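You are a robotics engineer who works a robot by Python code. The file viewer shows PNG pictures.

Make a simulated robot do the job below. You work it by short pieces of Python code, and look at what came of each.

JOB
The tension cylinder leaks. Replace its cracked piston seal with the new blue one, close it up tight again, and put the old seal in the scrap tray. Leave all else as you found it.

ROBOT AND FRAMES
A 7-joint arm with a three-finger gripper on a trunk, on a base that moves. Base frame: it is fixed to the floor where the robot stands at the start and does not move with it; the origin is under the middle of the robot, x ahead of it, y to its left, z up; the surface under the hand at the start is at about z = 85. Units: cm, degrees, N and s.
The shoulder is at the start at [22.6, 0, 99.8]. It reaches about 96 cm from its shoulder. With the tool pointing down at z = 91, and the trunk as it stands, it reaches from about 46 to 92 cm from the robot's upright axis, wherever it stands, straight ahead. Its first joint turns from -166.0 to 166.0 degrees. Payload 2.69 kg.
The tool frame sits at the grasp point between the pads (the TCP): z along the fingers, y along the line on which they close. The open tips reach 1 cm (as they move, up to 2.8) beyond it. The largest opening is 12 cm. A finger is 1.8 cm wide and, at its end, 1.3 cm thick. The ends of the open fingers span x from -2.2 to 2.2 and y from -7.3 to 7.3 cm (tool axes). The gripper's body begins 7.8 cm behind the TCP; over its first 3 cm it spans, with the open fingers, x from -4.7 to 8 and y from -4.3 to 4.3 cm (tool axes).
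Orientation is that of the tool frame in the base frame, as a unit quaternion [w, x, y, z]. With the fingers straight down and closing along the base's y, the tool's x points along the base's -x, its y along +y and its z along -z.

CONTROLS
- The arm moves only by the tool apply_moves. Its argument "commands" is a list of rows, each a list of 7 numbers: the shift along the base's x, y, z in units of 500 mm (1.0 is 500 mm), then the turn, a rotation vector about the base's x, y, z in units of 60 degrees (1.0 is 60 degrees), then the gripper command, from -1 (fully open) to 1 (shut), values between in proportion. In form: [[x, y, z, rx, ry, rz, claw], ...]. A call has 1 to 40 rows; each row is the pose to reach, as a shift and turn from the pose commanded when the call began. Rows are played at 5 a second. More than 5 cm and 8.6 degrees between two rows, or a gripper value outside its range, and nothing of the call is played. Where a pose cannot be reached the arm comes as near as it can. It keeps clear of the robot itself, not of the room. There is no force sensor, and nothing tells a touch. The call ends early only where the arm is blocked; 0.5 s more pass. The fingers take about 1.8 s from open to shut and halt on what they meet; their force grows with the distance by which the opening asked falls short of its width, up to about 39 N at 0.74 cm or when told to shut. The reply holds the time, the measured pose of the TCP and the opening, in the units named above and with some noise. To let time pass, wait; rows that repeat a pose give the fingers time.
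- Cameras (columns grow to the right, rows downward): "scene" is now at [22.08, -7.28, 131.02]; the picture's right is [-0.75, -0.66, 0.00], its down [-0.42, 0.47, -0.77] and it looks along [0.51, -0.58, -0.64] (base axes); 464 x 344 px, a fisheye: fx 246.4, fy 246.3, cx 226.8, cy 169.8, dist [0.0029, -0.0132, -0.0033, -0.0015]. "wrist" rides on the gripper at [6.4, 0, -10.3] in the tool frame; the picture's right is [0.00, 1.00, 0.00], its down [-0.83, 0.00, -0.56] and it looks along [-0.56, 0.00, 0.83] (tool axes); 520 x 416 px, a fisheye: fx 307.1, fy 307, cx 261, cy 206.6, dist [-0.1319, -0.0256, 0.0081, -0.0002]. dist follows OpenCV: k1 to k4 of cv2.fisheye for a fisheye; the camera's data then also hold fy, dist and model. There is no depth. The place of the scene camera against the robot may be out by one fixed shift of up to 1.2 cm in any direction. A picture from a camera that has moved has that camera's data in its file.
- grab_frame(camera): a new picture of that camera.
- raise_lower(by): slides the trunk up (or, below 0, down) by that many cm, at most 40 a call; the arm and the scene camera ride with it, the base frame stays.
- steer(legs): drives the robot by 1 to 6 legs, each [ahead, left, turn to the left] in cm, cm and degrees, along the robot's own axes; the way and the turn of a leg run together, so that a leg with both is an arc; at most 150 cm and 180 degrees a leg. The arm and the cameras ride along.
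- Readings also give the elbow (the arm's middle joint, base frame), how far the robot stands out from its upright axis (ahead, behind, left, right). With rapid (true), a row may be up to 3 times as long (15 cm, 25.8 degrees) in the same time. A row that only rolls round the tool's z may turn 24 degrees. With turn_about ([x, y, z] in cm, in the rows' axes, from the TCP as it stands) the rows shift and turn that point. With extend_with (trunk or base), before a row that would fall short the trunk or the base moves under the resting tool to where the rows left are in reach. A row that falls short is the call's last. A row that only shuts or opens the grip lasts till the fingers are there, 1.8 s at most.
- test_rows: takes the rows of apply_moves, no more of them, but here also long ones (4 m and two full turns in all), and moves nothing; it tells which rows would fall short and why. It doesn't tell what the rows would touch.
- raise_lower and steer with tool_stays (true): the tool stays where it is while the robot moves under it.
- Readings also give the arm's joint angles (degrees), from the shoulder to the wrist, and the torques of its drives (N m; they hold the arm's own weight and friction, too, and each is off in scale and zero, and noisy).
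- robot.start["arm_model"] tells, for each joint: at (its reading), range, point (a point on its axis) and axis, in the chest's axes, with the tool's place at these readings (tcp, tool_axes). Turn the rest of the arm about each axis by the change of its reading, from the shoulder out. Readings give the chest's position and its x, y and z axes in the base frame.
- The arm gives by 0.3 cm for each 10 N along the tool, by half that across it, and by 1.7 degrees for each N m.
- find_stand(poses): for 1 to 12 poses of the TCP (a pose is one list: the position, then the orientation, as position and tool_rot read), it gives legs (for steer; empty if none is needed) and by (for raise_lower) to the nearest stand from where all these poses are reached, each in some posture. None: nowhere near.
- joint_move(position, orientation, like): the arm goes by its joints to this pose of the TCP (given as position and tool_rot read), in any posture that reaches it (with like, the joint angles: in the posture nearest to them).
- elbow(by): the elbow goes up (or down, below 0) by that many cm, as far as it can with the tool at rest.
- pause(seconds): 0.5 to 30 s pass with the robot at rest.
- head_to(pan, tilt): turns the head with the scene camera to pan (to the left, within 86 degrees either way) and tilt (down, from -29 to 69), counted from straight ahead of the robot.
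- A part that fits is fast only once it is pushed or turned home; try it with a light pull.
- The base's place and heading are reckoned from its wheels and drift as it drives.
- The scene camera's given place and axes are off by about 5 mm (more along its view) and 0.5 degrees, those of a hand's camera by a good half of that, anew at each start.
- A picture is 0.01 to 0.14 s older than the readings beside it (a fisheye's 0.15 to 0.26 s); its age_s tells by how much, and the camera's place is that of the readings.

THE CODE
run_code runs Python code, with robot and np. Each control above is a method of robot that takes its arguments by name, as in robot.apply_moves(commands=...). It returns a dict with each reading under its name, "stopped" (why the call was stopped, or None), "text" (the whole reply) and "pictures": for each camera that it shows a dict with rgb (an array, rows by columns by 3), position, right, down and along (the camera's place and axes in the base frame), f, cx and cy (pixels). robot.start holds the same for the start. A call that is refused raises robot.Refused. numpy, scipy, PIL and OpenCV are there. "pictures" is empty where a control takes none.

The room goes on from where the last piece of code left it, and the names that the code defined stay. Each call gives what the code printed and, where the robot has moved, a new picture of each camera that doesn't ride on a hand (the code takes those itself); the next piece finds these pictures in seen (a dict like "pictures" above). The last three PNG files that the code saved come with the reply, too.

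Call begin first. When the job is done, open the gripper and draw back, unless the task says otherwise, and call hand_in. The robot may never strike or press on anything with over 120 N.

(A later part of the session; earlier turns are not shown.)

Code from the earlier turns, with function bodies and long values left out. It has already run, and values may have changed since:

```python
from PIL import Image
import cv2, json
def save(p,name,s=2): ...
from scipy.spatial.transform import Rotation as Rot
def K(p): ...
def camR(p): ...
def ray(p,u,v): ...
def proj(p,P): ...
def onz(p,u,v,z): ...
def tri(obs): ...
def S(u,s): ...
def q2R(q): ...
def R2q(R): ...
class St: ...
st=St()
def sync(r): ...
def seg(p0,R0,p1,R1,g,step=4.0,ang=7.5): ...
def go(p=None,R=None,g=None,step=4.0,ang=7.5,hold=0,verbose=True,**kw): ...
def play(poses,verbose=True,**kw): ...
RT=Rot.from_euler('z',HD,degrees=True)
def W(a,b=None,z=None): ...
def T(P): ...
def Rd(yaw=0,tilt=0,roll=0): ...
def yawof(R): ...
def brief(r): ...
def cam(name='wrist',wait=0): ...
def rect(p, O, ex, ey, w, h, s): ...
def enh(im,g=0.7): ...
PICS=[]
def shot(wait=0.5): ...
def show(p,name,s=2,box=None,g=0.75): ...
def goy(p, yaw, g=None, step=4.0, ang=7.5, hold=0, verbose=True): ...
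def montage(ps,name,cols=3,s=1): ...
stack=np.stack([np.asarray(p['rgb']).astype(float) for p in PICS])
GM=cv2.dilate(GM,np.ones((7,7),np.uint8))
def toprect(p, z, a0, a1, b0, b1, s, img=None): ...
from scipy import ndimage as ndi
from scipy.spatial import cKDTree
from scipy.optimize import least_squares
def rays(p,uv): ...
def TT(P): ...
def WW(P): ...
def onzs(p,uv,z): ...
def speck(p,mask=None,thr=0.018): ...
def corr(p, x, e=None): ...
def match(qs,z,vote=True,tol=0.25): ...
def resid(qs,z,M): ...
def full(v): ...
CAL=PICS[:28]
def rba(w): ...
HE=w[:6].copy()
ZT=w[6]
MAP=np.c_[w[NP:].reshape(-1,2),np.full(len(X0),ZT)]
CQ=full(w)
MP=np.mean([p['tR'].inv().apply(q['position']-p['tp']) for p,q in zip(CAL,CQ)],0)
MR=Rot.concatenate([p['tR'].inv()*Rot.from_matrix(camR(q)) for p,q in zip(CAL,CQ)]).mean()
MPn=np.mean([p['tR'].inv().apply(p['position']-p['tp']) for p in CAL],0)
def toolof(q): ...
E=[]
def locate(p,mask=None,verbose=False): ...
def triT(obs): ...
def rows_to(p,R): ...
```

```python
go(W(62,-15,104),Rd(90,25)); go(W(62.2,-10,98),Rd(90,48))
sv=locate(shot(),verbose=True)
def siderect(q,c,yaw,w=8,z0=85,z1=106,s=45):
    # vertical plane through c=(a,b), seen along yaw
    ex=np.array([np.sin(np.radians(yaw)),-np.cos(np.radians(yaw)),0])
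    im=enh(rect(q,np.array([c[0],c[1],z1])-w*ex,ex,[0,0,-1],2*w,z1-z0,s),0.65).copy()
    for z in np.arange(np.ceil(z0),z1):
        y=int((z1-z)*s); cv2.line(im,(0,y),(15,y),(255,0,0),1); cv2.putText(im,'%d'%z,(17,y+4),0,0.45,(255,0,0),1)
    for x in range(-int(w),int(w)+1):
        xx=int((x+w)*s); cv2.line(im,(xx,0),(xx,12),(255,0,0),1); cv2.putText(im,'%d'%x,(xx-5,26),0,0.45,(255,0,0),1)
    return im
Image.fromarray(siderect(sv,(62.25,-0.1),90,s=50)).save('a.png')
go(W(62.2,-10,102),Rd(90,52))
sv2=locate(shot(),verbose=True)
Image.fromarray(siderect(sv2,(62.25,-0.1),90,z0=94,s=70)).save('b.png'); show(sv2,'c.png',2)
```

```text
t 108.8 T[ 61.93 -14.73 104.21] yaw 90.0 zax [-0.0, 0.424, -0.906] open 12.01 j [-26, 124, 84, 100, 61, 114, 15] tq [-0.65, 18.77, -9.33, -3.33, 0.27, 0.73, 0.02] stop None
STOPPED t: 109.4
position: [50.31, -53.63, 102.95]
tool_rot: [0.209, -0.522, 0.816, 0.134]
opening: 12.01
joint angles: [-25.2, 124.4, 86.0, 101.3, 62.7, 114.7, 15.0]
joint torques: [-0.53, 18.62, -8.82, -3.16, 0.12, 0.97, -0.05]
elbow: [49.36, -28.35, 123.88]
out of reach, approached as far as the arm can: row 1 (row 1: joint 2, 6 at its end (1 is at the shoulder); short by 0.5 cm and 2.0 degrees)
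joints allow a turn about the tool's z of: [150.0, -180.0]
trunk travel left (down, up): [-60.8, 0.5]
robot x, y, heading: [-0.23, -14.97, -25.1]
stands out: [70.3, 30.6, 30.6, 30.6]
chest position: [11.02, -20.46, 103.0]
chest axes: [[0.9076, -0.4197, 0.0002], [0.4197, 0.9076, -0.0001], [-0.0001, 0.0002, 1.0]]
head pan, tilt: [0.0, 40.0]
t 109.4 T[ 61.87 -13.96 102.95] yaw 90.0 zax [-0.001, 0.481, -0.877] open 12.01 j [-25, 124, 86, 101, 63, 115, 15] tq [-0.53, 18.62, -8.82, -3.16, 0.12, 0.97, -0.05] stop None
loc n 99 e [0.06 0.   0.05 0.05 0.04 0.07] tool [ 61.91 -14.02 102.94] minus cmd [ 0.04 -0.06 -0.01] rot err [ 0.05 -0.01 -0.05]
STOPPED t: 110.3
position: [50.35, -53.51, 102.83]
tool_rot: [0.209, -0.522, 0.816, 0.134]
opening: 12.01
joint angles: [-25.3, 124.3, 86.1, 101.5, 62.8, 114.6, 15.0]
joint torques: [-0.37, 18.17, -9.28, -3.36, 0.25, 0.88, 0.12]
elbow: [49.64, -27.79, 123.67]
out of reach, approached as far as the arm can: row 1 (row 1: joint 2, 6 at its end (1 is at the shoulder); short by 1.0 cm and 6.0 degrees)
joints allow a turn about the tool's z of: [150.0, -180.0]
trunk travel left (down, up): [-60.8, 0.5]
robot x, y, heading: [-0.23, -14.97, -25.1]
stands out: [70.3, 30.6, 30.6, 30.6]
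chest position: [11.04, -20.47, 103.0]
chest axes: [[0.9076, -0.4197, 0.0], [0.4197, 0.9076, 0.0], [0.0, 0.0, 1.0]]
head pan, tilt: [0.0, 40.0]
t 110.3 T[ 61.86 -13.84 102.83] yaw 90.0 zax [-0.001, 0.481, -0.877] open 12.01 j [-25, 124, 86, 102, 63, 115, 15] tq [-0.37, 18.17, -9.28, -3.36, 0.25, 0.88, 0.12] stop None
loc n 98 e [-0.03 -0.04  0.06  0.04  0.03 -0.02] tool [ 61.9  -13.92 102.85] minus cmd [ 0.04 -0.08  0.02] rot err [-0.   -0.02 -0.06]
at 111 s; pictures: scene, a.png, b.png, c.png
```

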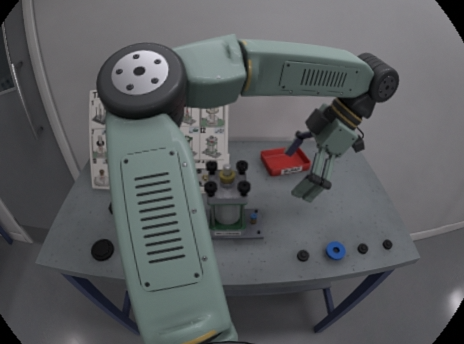

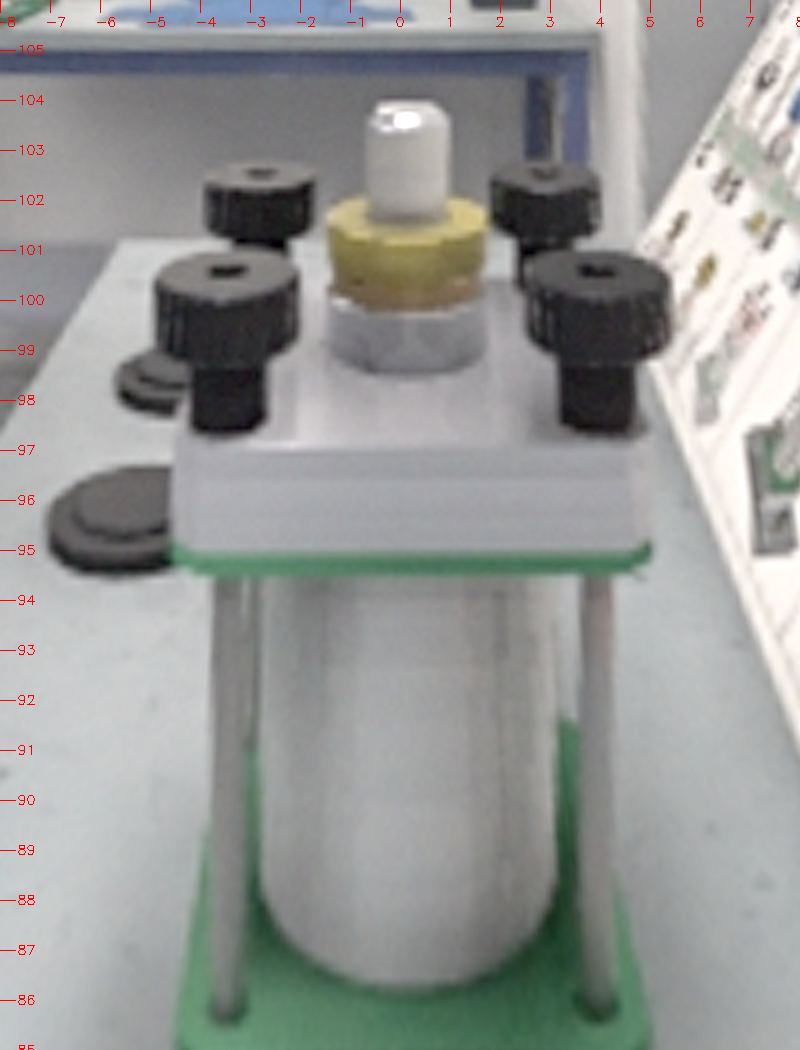

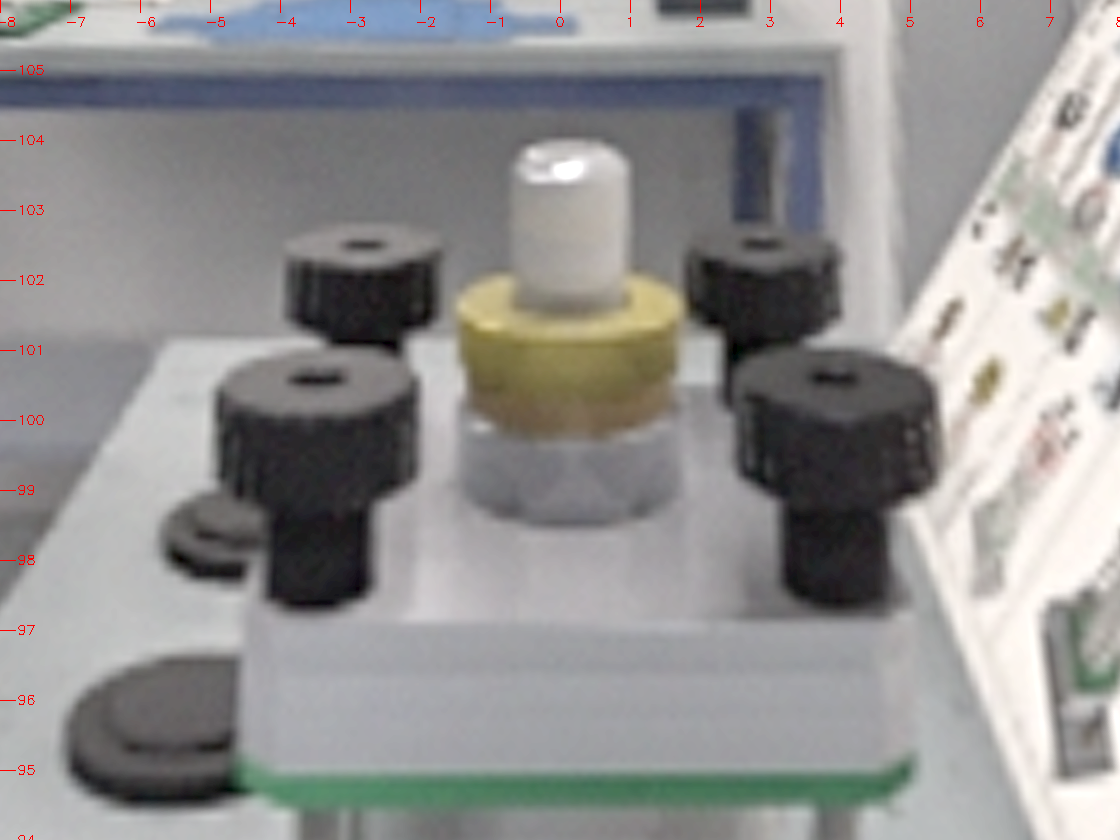

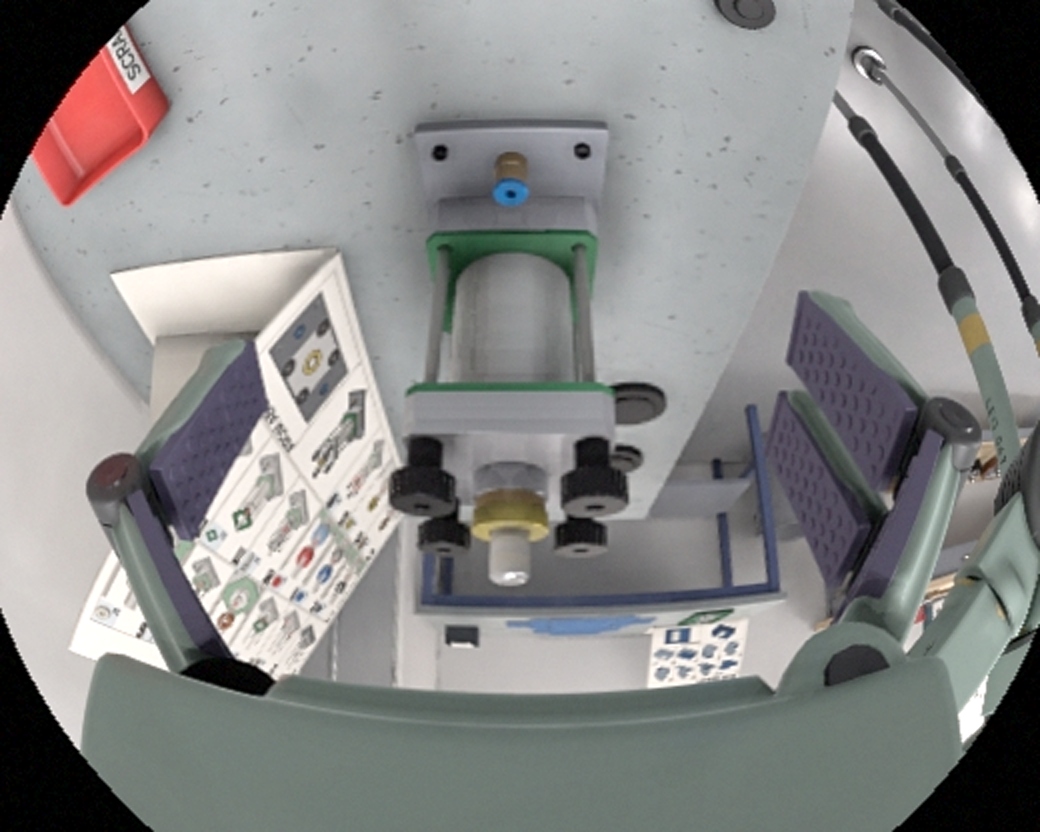

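```python
go(W(62.2,-10,94),Rd(90,28))
sv3=locate(shot(),verbose=True)
Image.fromarray(siderect(sv3,(62.25,-0.1),90,z0=84,s=50)).save('b.png')
def circ(c,r,n=72,a0=0,a1=360):
    t=np.radians(np.linspace(a0,a1,n,endpoint=False)); return np.c_[c[0]+r*np.cos(t),c[1]+r*np.sin(t),np.full(n,c[2])]
def overlay(q,curves,c,half=70,s=6,g=0.65):
    uv=proj(q,WW(np.array(c,float))); u0,v0=int(uv[0])-half,int(uv[1])-half
    im=enh(np.asarray(q['rgb']),g); Mx=np.array([[s,0,-u0*s+(s-1)/2],[0,s,-v0*s+(s-1)/2]],float)
    im=cv2.warpAffine(im,Mx,(2*half*s,2*half*s),flags=cv2.INTER_CUBIC)
    for cu in curves:
        for u,v in proj(q,WW(cu)): cv2.circle(im,(int(round((u-u0)*s+(s-1)/2)),int(round((v-v0)*s+(s-1)/2))),1,(255,0,0),-1)
    return im
def tile(ims,name,cols=3):
    ims=list(ims)
    while len(ims)%cols: ims.append(ims[0]*0)
    Image.fromarray(np.vstack([np.hstack(ims[i:i+cols]) for i in range(0,len(ims),cols)])).save(name)
def fitcirc(qs,c,r,fixz=False,fixr=False,win=(3,2,1.5),side='far',chan=None,sign=0,ret=False):
    x=np.array([*c,r],float)
    for w_ in win:
        O=[]
        for q in qs:
            im=np.asarray(q['rgb']).astype(float); im=ndi.gaussian_filter(im,(0.5,0.5,0))
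            if chan is not None: im=chan(im)[...,None]
            P=circ(x[:3],x[3],60); uv=proj(q,WW(P)); nrm=proj(q,WW(circ(x[:3],x[3]+.02,60)))-uv
            tg=np.roll(uv,-1,0)-np.roll(uv,1,0); n2=np.c_[tg[:,1],-tg[:,0]]; n2/=np.linalg.norm(n2,axis=1)[:,None]; n2*=np.sign((n2*nrm).sum(1))[:,None]
            cp=TT(q['position']); fac=((cp[:2]-P[:,:2])*(P[:,:2]-x[:2])).sum(1)
            keep=fac<0 if side=='far' else (fac>0 if side=='near' else np.ones(60,bool))
            ts=np.arange(-w_-.5,w_+.51,.25)
            for k in np.nonzero(keep)[0]:
                pts=uv[k]+ts[:,None]*n2[k]
                if not(2<uv[k,0]<517 and 2<uv[k,1]<413): continue
                prof=np.stack([ndi.map_coordinates(im[...,ch],[pts[:,1],pts[:,0]],order=1) for ch in range(im.shape[2])],1)
                d=prof[4:]-prof[:-4]; gmag=np.linalg.norm(d,axis=1) if sign==0 else sign*d.mean(1)
                i=gmag.argmax()
                if i in(0,len(gmag)-1) or gmag[i]<4: continue
                ww=np.clip(gmag[max(0,i-4):i+5]-0.6*gmag[i],0,None); t0=(ts[2:-2][max(0,i-4):i+5]*ww).sum()/ww.sum()
                O.append((q,k,uv[k]+t0*n2[k],n2[k]))
        def f(y):
            cache={}; out=[]
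            for q,k,o,nn in O:
                if id(q) not in cache: cache[id(q)]=proj(q,WW(circ(y[:3],y[3],60)))
                out.append((cache[id(q)][k]-o)@nn)
            return np.r_[out,(y[2]-c[2])*(300 if fixz else 0.01),(y[3]-r)*(300 if fixr else 0.01)]
        s=least_squares(f,x,loss='cauchy',f_scale=0.3); x=s.x
    print('circle',np.round(x,3).tolist(),'n',len(O),'med',round(float(np.median(np.abs(s.fun))),2))
    return x
TOP=[CQ[i] for i in [0,1,10,11,12,13,14,15]]+[sv,sv3]
KN={}
for nme,c in dict(FR=(59.01,-3.3,101.7),FL=(58.97,3.01,101.7),BR=(65.5,-3.26,101.6),BL=(65.48,3.07,101.6)).items():
    print(nme,end=' '); KN[nme]=fitcirc(TOP,c,1.2,sign=1)
print('yellow',end=' '); YW=fitcirc(TOP,(62.4,-.12,101.6),1.55,chan=lambda im:im[...,0]-im[...,2],sign=-1)
print('rod',end=' '); RD=fitcirc(TOP,(62.45,-.12,103.7),0.6,side='all')
cv=[circ(k[:3],k[3],36) for k in list(KN.values())+[YW,RD]]
tile([overlay(q,cv,(62.3,-.1,101.5),half=65,s=4) for q in [TOP[0],TOP[2],TOP[3],TOP[4],TOP[1],sv]],'a.png')
```

```text
t 111.9 T[ 62.24 -10.2   93.91] yaw 90.0 zax [0.001, 0.476, -0.879] open 12.01 j [-30, 118, 92, 111, 70, 107, 13] tq [-0.33, 18.97, -9.95, -2.5, 0.17, 0.84, 0.16] stop None
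loc n 86 e [-0.06 -0.04 -0.18  0.14  0.01 -0.06] tool [ 62.29 -10.19  93.88] minus cmd [ 0.09 -0.19 -0.12] rot err [ 0.32 -0.02 -0.06]
FR circle [59.184, -3.372, 101.645, 1.247] n 282 med 0.18
FL circle [59.12, 3.03, 101.62, 1.257] n 261 med 0.15
BR circle [65.586, -3.31, 101.65, 1.246] n 278 med 0.18
BL circle [65.522, 3.089, 101.629, 1.254] n 270 med 0.14
yellow circle [62.35, -0.143, 101.733, 1.581] n 203 med 0.21
rod circle [62.297, -0.115, 103.889, 0.607] n 457 med 0.33
at 112 s; pictures: scene, b.png, a.png
```

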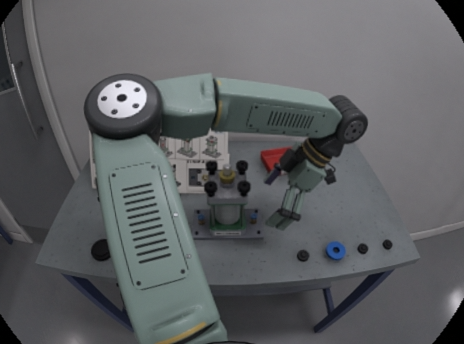

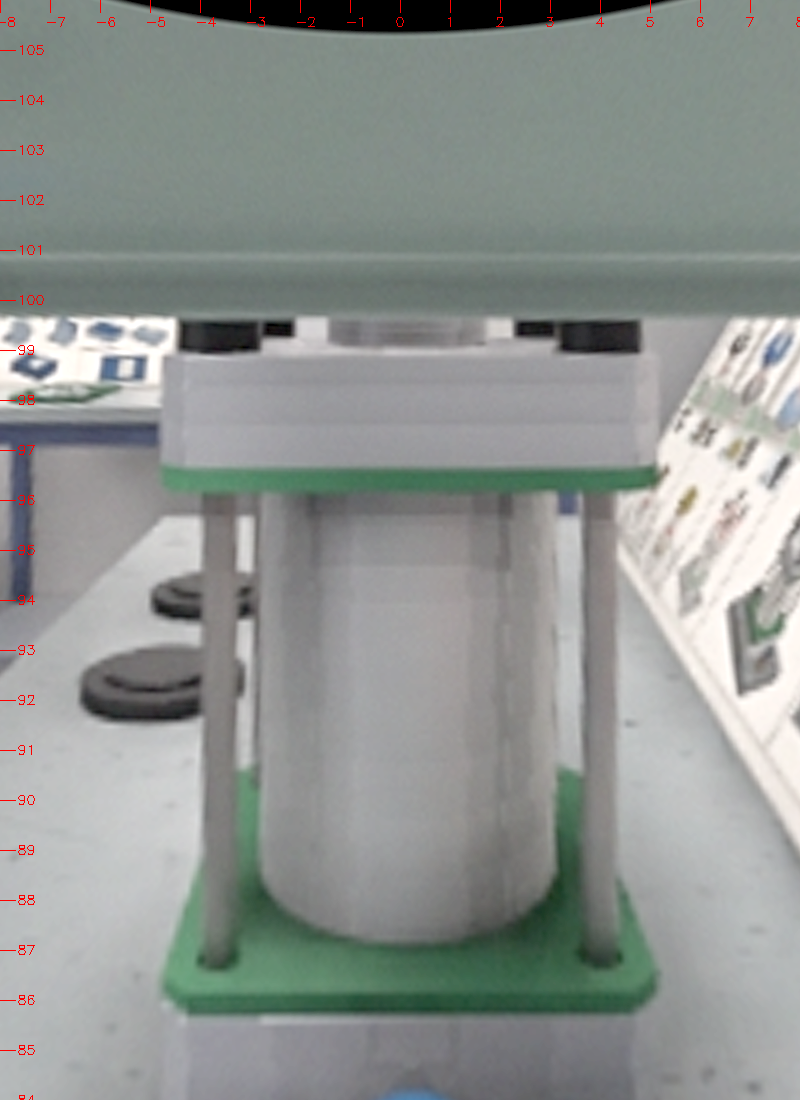

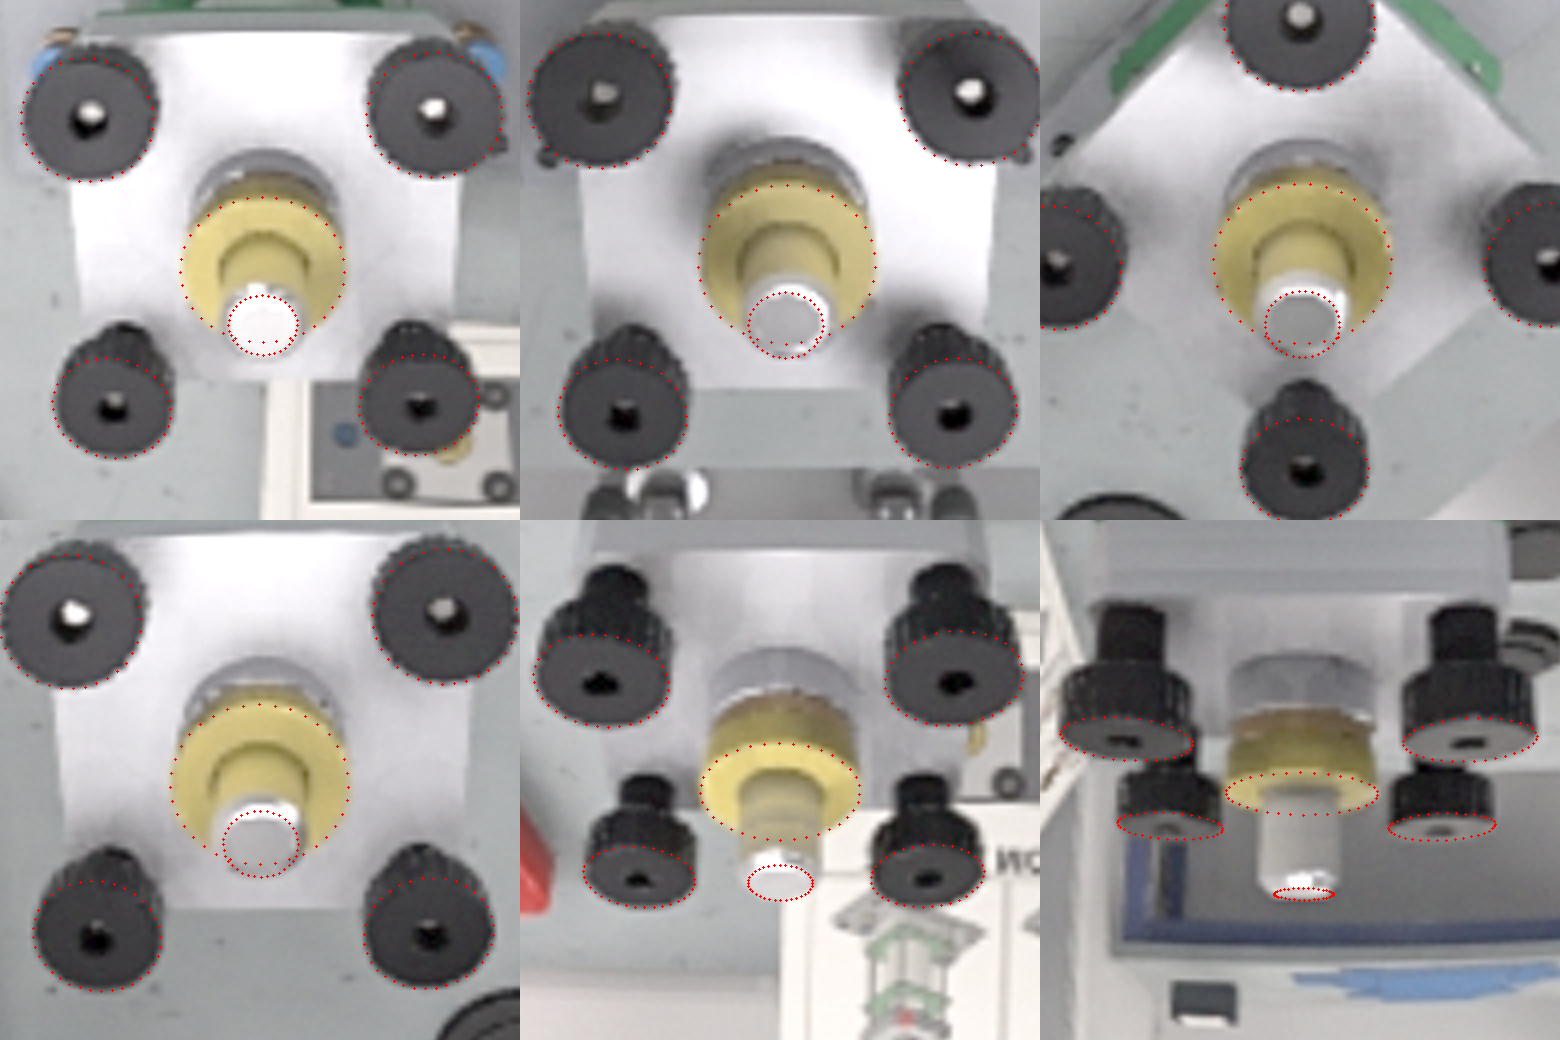

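```python
CX=np.array([62.353,-0.141]); CY=0.57
a=siderect(sv3,(62.35,-4.14),90,w=5,z0=85,z1=103,s=60); b=siderect(sv,(62.35,-4.14),90,w=5,z0=85,z1=103,s=60); c=siderect(sv,(62.35,-3.34),90,w=5,z0=85,z1=103,s=60)
Image.fromarray(np.hstack([a,b,c])).save('a.png')
RS=[CQ[i] for i in [2,3,4,5,6,7,8,16,17,18,19,20,21,22,23,24]]
def vis(q,c):
    uv=proj(q,WW(np.array(c,float))); d=WW(np.array(c,float))-q['position']
    return 25<uv[0]<495 and 25<uv[1]<390 and GM[int(uv[1])-20:int(uv[1])+20,int(uv[0])-20:int(uv[0])+20].max()==0 and d@q['along']/np.linalg.norm(d)>0.6
REST={}
for nme,c in dict(r1=(52.4,-17),r3=(52.5,-32.5),r4=(52.6,-40.2)).items():
    qs=[q for q in RS if vis(q,(*c,86))]; print(nme,len(qs),end=' '); REST[nme]=fitcirc(qs,(*c,85.9),1.3,sign=1,win=(6,3,2,1.5))
qs=[q for q in RS if vis(q,(52.5,-25,86))]
SE=fitcirc(qs,(52.5,-25,86.8),2.5,chan=lambda im:im[...,2]-im[...,0],sign=-1,win=(6,3,2,1.5))
LS=[CQ[i] for i in [25,26,27,0,1,10,11,12,13,14]]
for nme,c in dict(L1=(53,18.8),L2=(53,30.2)).items():
    qs=[q for q in LS if vis(q,(*c,86))]; print(nme,len(qs),end=' '); REST[nme]=fitcirc(qs,(*c,85.9),3.0,sign=1,win=(6,3,2,1.5))
ims=[]
for nme in ['r1','r3','r4']:
    k=REST[nme]; ims.append(overlay(CQ[2],[circ(k[:3],k[3],36)],k[:3],half=43,s=6))
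ims.append(overlay(CQ[4],[circ(SE[:3],SE[3],36)],SE[:3],half=43,s=6))
for nme in ['L1','L2']:
    k=REST[nme]; ims.append(overlay(CQ[27],[circ(k[:3],k[3],36)],k[:3],half=43,s=6))
tile(ims,'b.png')
```

```text
r1 12 circle [52.532, -17.237, 85.767, 1.39] n 382 med 0.09
r3 10 circle [52.701, -32.886, 86.128, 1.063] n 210 med 0.38
r4 6 circle [52.795, -41.249, 85.786, 1.397] n 191 med 0.1
circle [52.617, -25.254, 86.582, 2.412] n 542 med 0.09
L1 7 circle [53.16, 18.792, 85.741, 3.107] n 241 med 0.09
L2 8 circle [53.05, 30.315, 85.753, 3.092] n 263 med 0.1
at 112 s; pictures: a.png, b.png
```

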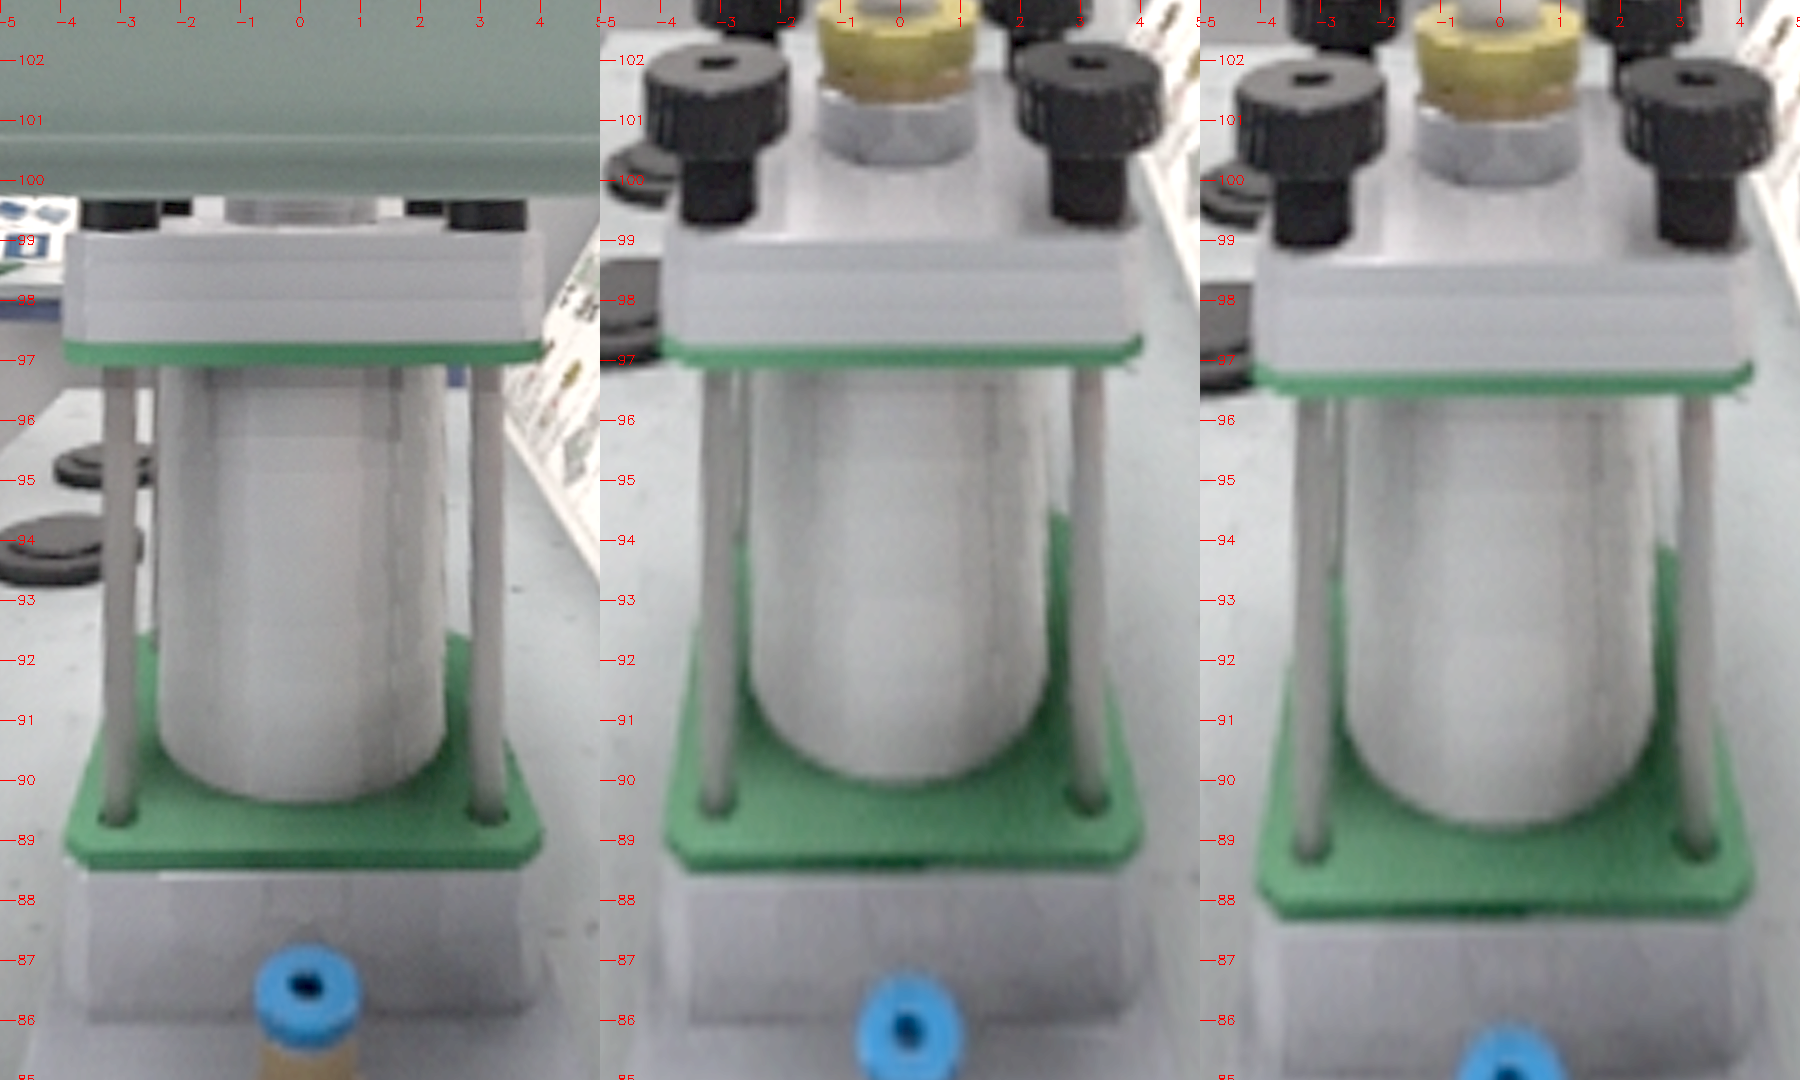

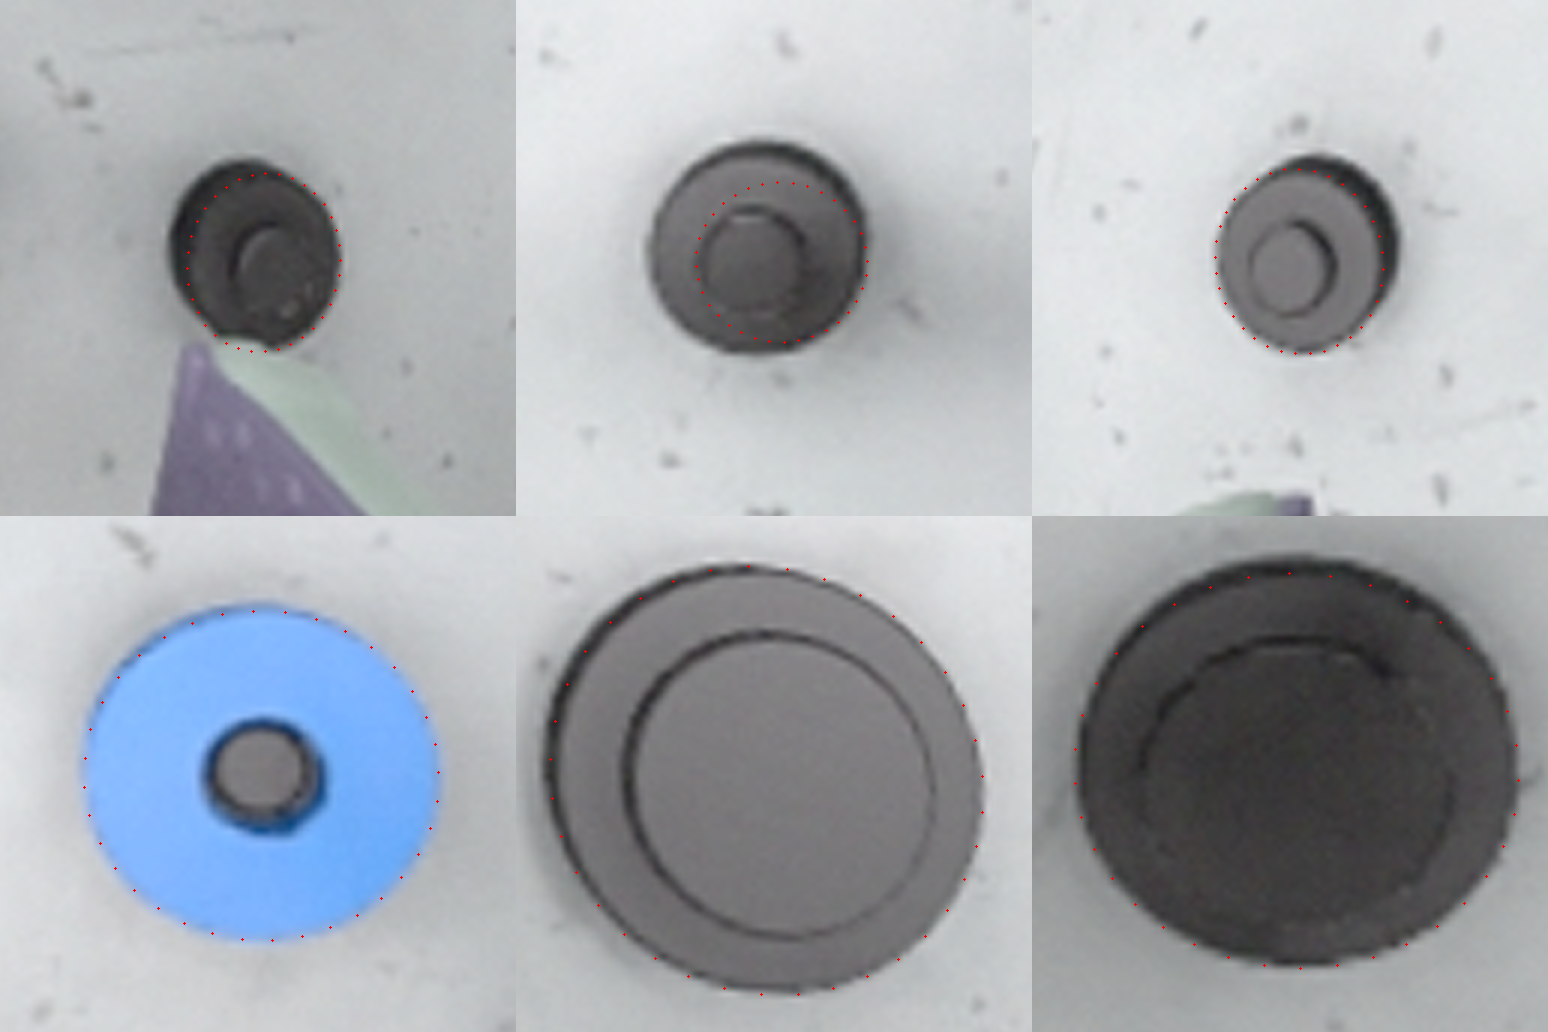

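```python
REST['r3']=np.array([52.70,-33.25,85.77,1.4])
go(W(60,-15,100),Rd(90,15)); st.yaw=90
goy(W(56,-20,110),90)
def gcmd(w): return float(np.clip(1-w/6.0,-1,1))
def grip(w,hold=1,verbose=False):
    r=play([(st.p.copy(),st.R,gcmd(w))]*hold,verbose=verbose); return r
def ptool(uv,y):
    # back-project a wrist pixel to the plane y=const in the tool frame
    q=dict(PICS[0]); q['position']=MP; q['right'],q['down'],q['along']=MR.as_matrix().T
    d=rays(q,[uv])[0]; return MP+d*(y-MP[1])/d[1]
def toolrect(p,y,s=50):
    q=dict(p); q['position']=MP; q['right'],q['down'],q['along']=MR.as_matrix().T
    xs,zs=np.meshgrid(np.arange(int(7*s))/s-3.5,np.arange(int(8*s))/s-4)
    uv=proj(q,np.stack([xs,np.full_like(xs,y),zs],-1)).astype(np.float32)
    im=cv2.remap(enh(np.asarray(p['rgb']),.6),uv[...,0],uv[...,1],cv2.INTER_CUBIC).copy()
    for z in range(-3,4): cv2.line(im,(0,int((z+4)*s)),(12,int((z+4)*s)),(255,0,0),1); cv2.putText(im,str(z),(14,int((z+4)*s)+4),0,.45,(255,0,0))
    for x in range(-3,4): cv2.line(im,(int((x+3.5)*s),int(8*s)-12),(int((x+3.5)*s),int(8*s)),(255,0,0),1)
    return im
GP={}; SC={}
robot.head_to(pan=-25,tilt=22)
for w_ in [12,9,8,6,4.8,3.2,2.5]:
    grip(w_); GP[w_]=shot(); SC[w_]=cam('scene'); print(w_,GP[w_]['open'])
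tile([toolrect(GP[w_],sg*GP[w_]['open']/2) for sg in (-1,1) for w_ in [12,8,6,4.8,2.5]],'a.png',cols=5)
montage([GP[w_] for w_ in [9,6,4.8,2.5]],'b.png',cols=2,s=1.4)
save(SC[4.8],'c.png',3)
```

```text
t 113.4 T[ 60.28 -15.42  99.95] yaw 89.9 zax [-0.002, 0.258, -0.966] open 12.01 j [-32, 119, 80, 109, 62, 104, 11] tq [0.16, 17.29, -9.34, -3.35, 0.09, 0.46, 0.12] stop None
t 115.1 T[ 56.07 -19.94 110.09] yaw 89.9 zax [0.002, 0.006, -1.0] open 12.01 j [-32, 119, 63, 104, 54, 106, 6] tq [-0.4, 15.68, -8.81, -3.63, 0.05, 0.04, 0.06] stop None
12 12.01
9 8.98
8 8.0
6 6.0
4.8 4.8
3.2 3.2
2.5 2.49
at 124 s; pictures: scene, a.png, b.png, c.png
```

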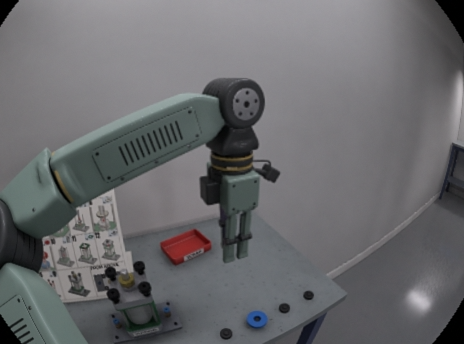

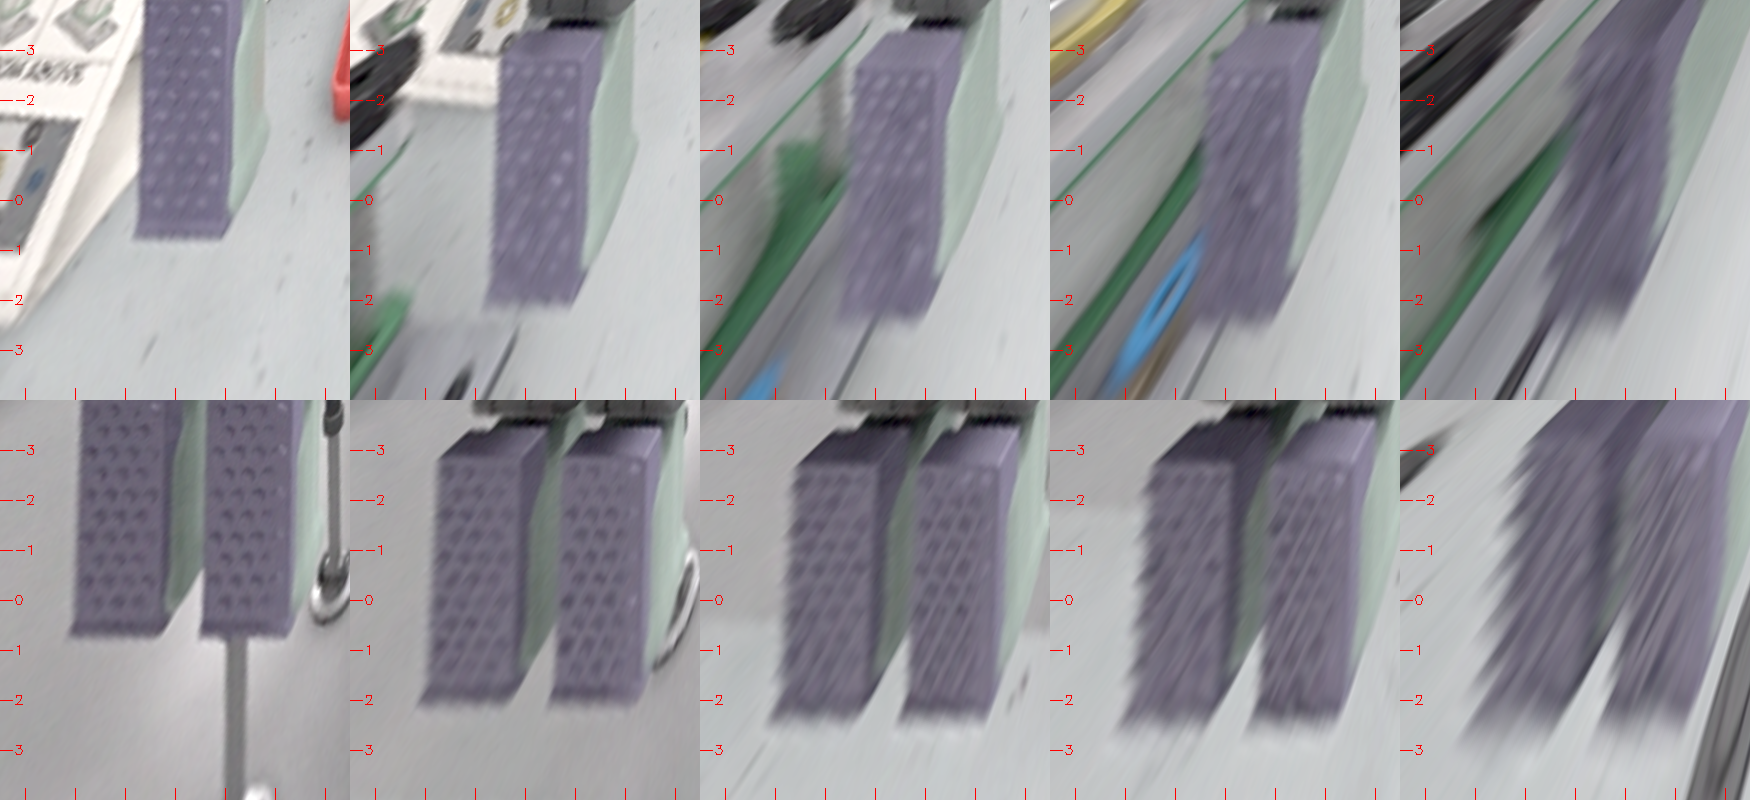

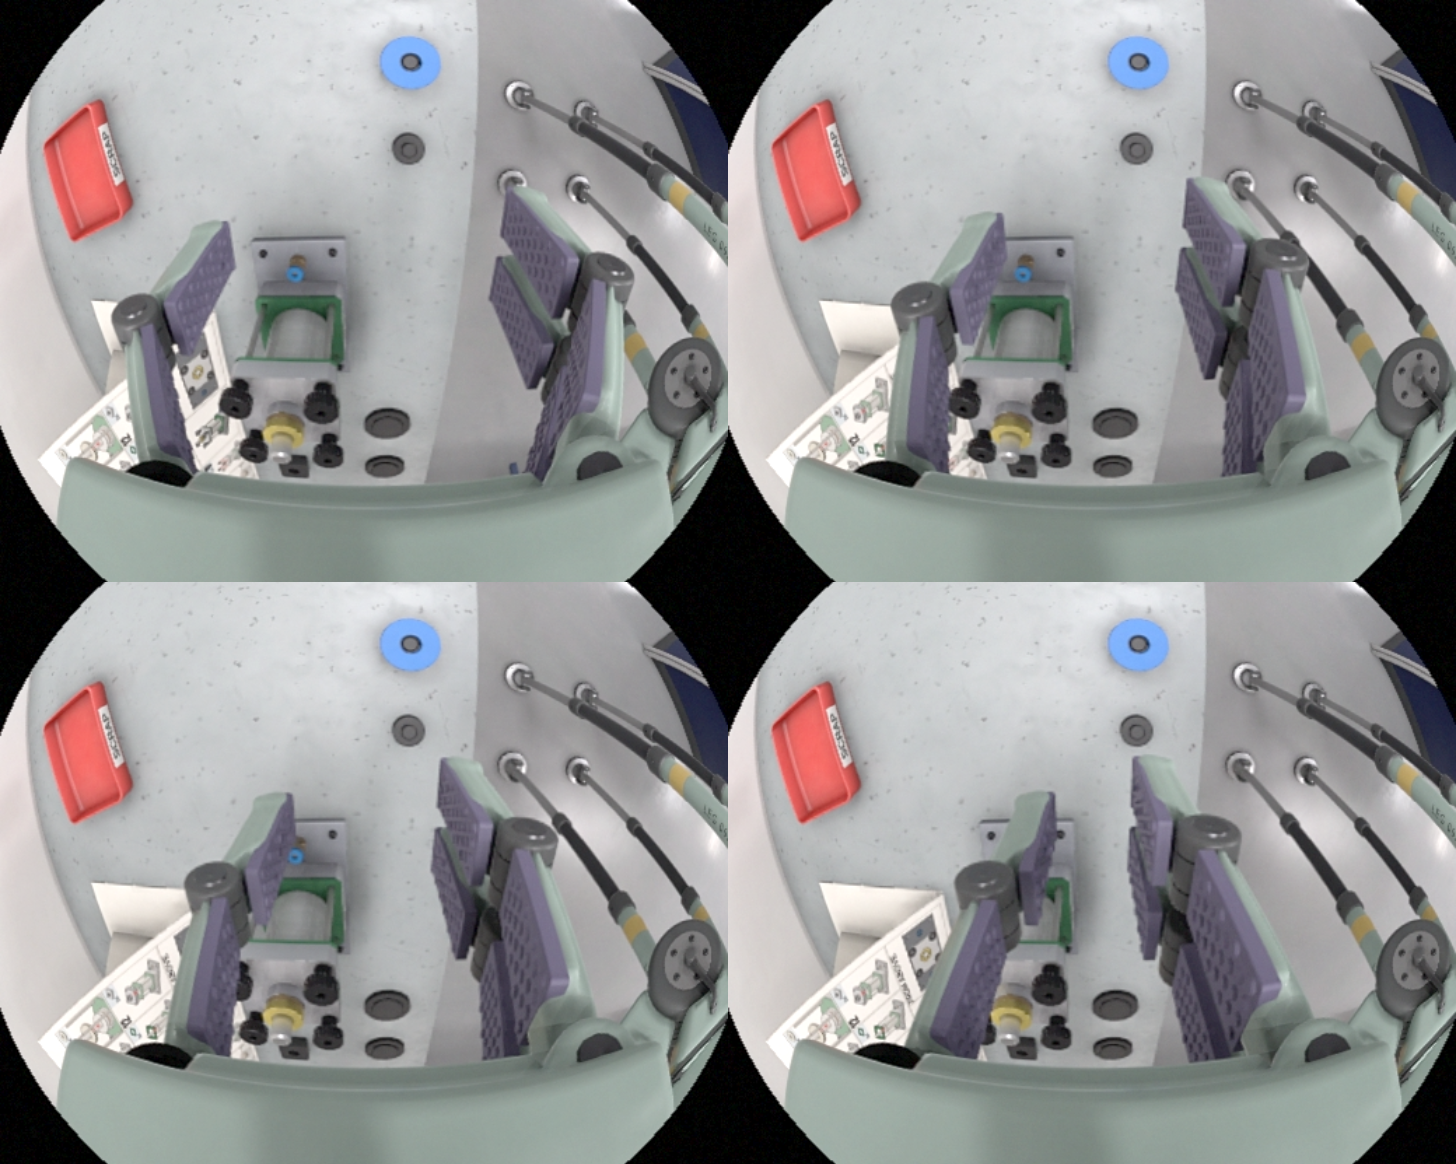

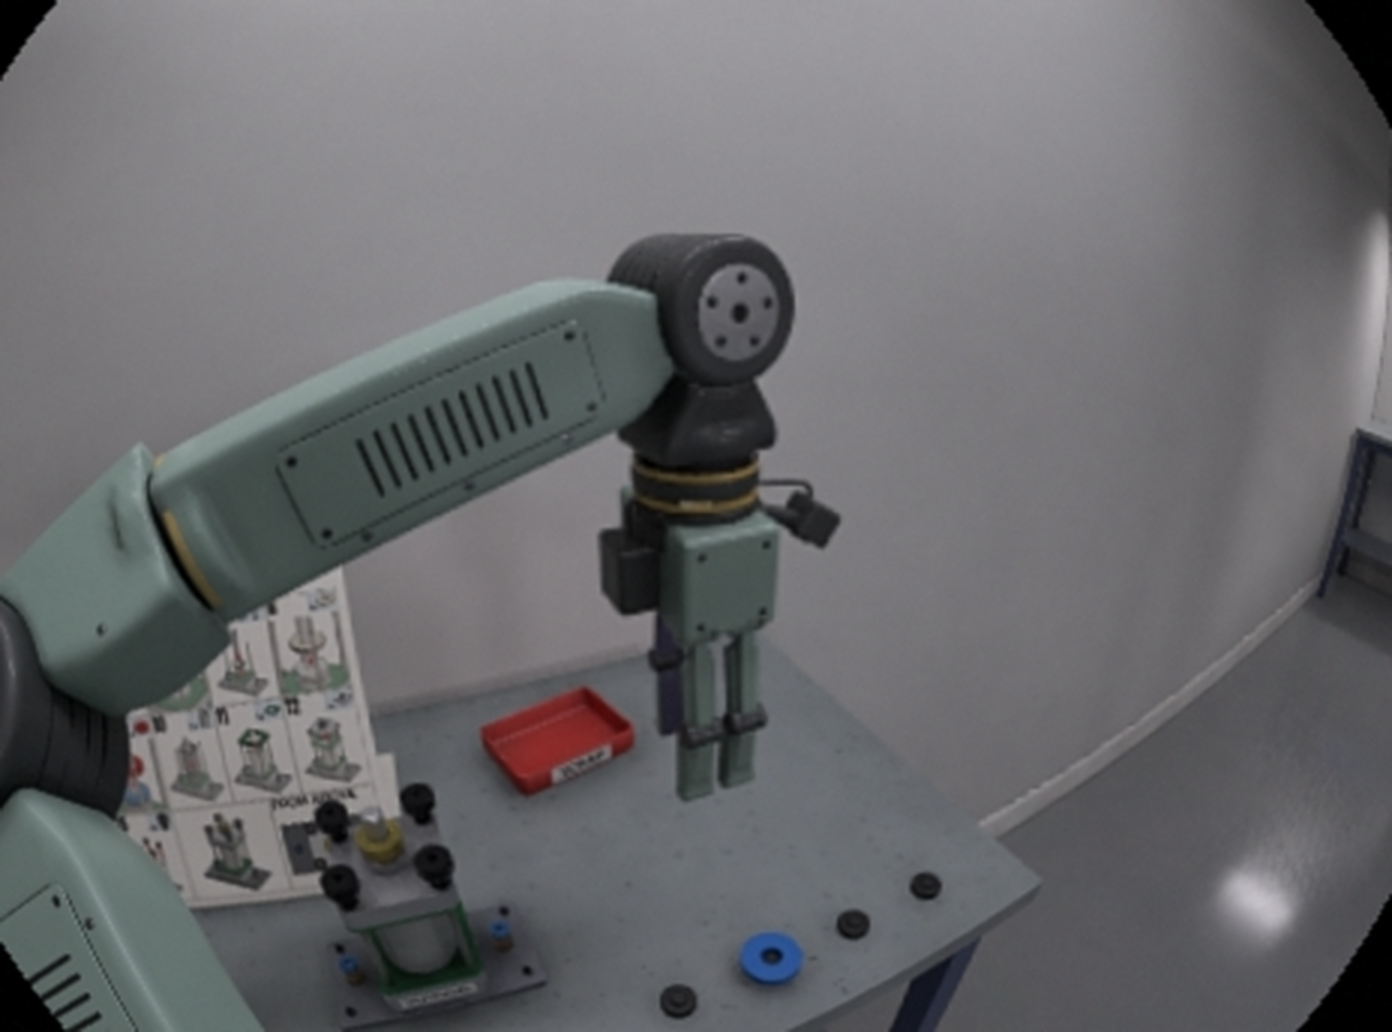

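```python
robot.head_to(pan=0,tilt=40)
BM=np.zeros((416,520),np.uint8); cv2.fillPoly(BM,[np.array([(0,416),(35,320),(490,320),(520,416)],np.int32)],255); BM[stack.max(axis=(0,3))<30]=255; BM=cv2.dilate(BM,np.ones((7,7),np.uint8))
def tip(w): return 2.77-(6.5-np.sqrt(6.5**2-(w/2-1.48)**2))
def look(verbose=False,wait=0.5):
    q=locate(shot(wait),BM,verbose); return q
grip(4.8)
goy(W(62,-22,95),90); goy(W(62,-22,ZT+tip(4.8)+0.6),90,step=1.5)
for dz in [0.4,0.25,0.1,0,-0.1,-0.2,-0.3]:
    goy(W(62,-22,ZT+tip(4.8)+dz),90,verbose=False); q=look()
    print(dz,'n',q['nm'],'true-cmd',q['P']-TT(st.p),'tipgap %.2f'%(q['P'][2]-ZT-tip(4.8)),'meas-cmd',TT(q['tp'])-TT(st.p),st.last['joint torques'])
    if q['P'][2]-TT(st.p)[2]>0.25: break
goy(W(62,-22,92),90)
show(q,'a.png',2)
```

```text
t 127.9 T[ 61.84 -22.2   94.83] yaw 89.9 zax [0.002, 0.003, -1.0] open 4.82 j [-28, 108, 80, 108, 69, 94, 8] tq [-0.46, 18.42, -10.87, -1.94, 0.16, -0.1, -0.01] stop None
t 129.2 T[ 62.15 -22.26  88.33] yaw 90.1 zax [0.0, 0.004, -1.0] open 4.82 j [-28, 104, 86, 112, 76, 88, 6] tq [0.22, 19.62, -11.24, -1.61, 0.04, 0.0, -0.02] stop None
0.4 n 92 true-cmd [ 0.15 -0.29 -0.03] tipgap 0.37 meas-cmd [ 0.15 -0.23 -0.04] [-0.08, 18.97, -11.19, -1.62, 0.06, -0.1, 0.1]
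0.25 n 87 true-cmd [ 0.05 -0.29 -0.02] tipgap 0.23 meas-cmd [ 0.1 -0.4  0. ] [-0.2, 19.38, -11.14, -1.7, 0.07, -0.08, -0.05]
0.1 n 94 true-cmd [ 0.06 -0.29 -0.02] tipgap 0.08 meas-cmd [ 0.08 -0.24 -0.09] [0.08, 18.6, -11.06, -1.18, 0.07, -0.08, 0.06]
0 n 90 true-cmd [ 0.07 -0.29  0.03] tipgap 0.03 meas-cmd [ 0.05 -0.27  0.07] [0.22, 18.36, -10.41, -1.52, -0.09, 0.01, 0.14]
-0.1 n 86 true-cmd [ 0.07 -0.28  0.12] tipgap 0.02 meas-cmd [ 0.06 -0.26  0.16] [0.02, 17.35, -8.71, -1.08, 0.0, -0.19, 0.08]
-0.2 n 90 true-cmd [ 0.07 -0.28  0.22] tipgap 0.02 meas-cmd [ 0.06 -0.26  0.26] [0.19, 17.01, -7.87, -0.64, 0.11, -0.35, 0.1]
-0.3 n 87 true-cmd [ 0.07 -0.28  0.32] tipgap 0.02 meas-cmd [ 0.06 -0.26  0.36] [0.28, 15.89, -7.24, -0.72, 0.09, -0.42, 0.02]
t 136.6 T[ 61.98 -22.25  92.08] yaw 90.1 zax [0.0, 0.0, -1.0] open 4.82 j [-28, 107, 83, 110, 72, 91, 7] tq [0.33, 18.98, -10.62, -2.45, 0.12, 0.04, -0.06] stop None
at 137 s; pictures: scene, a.png
```

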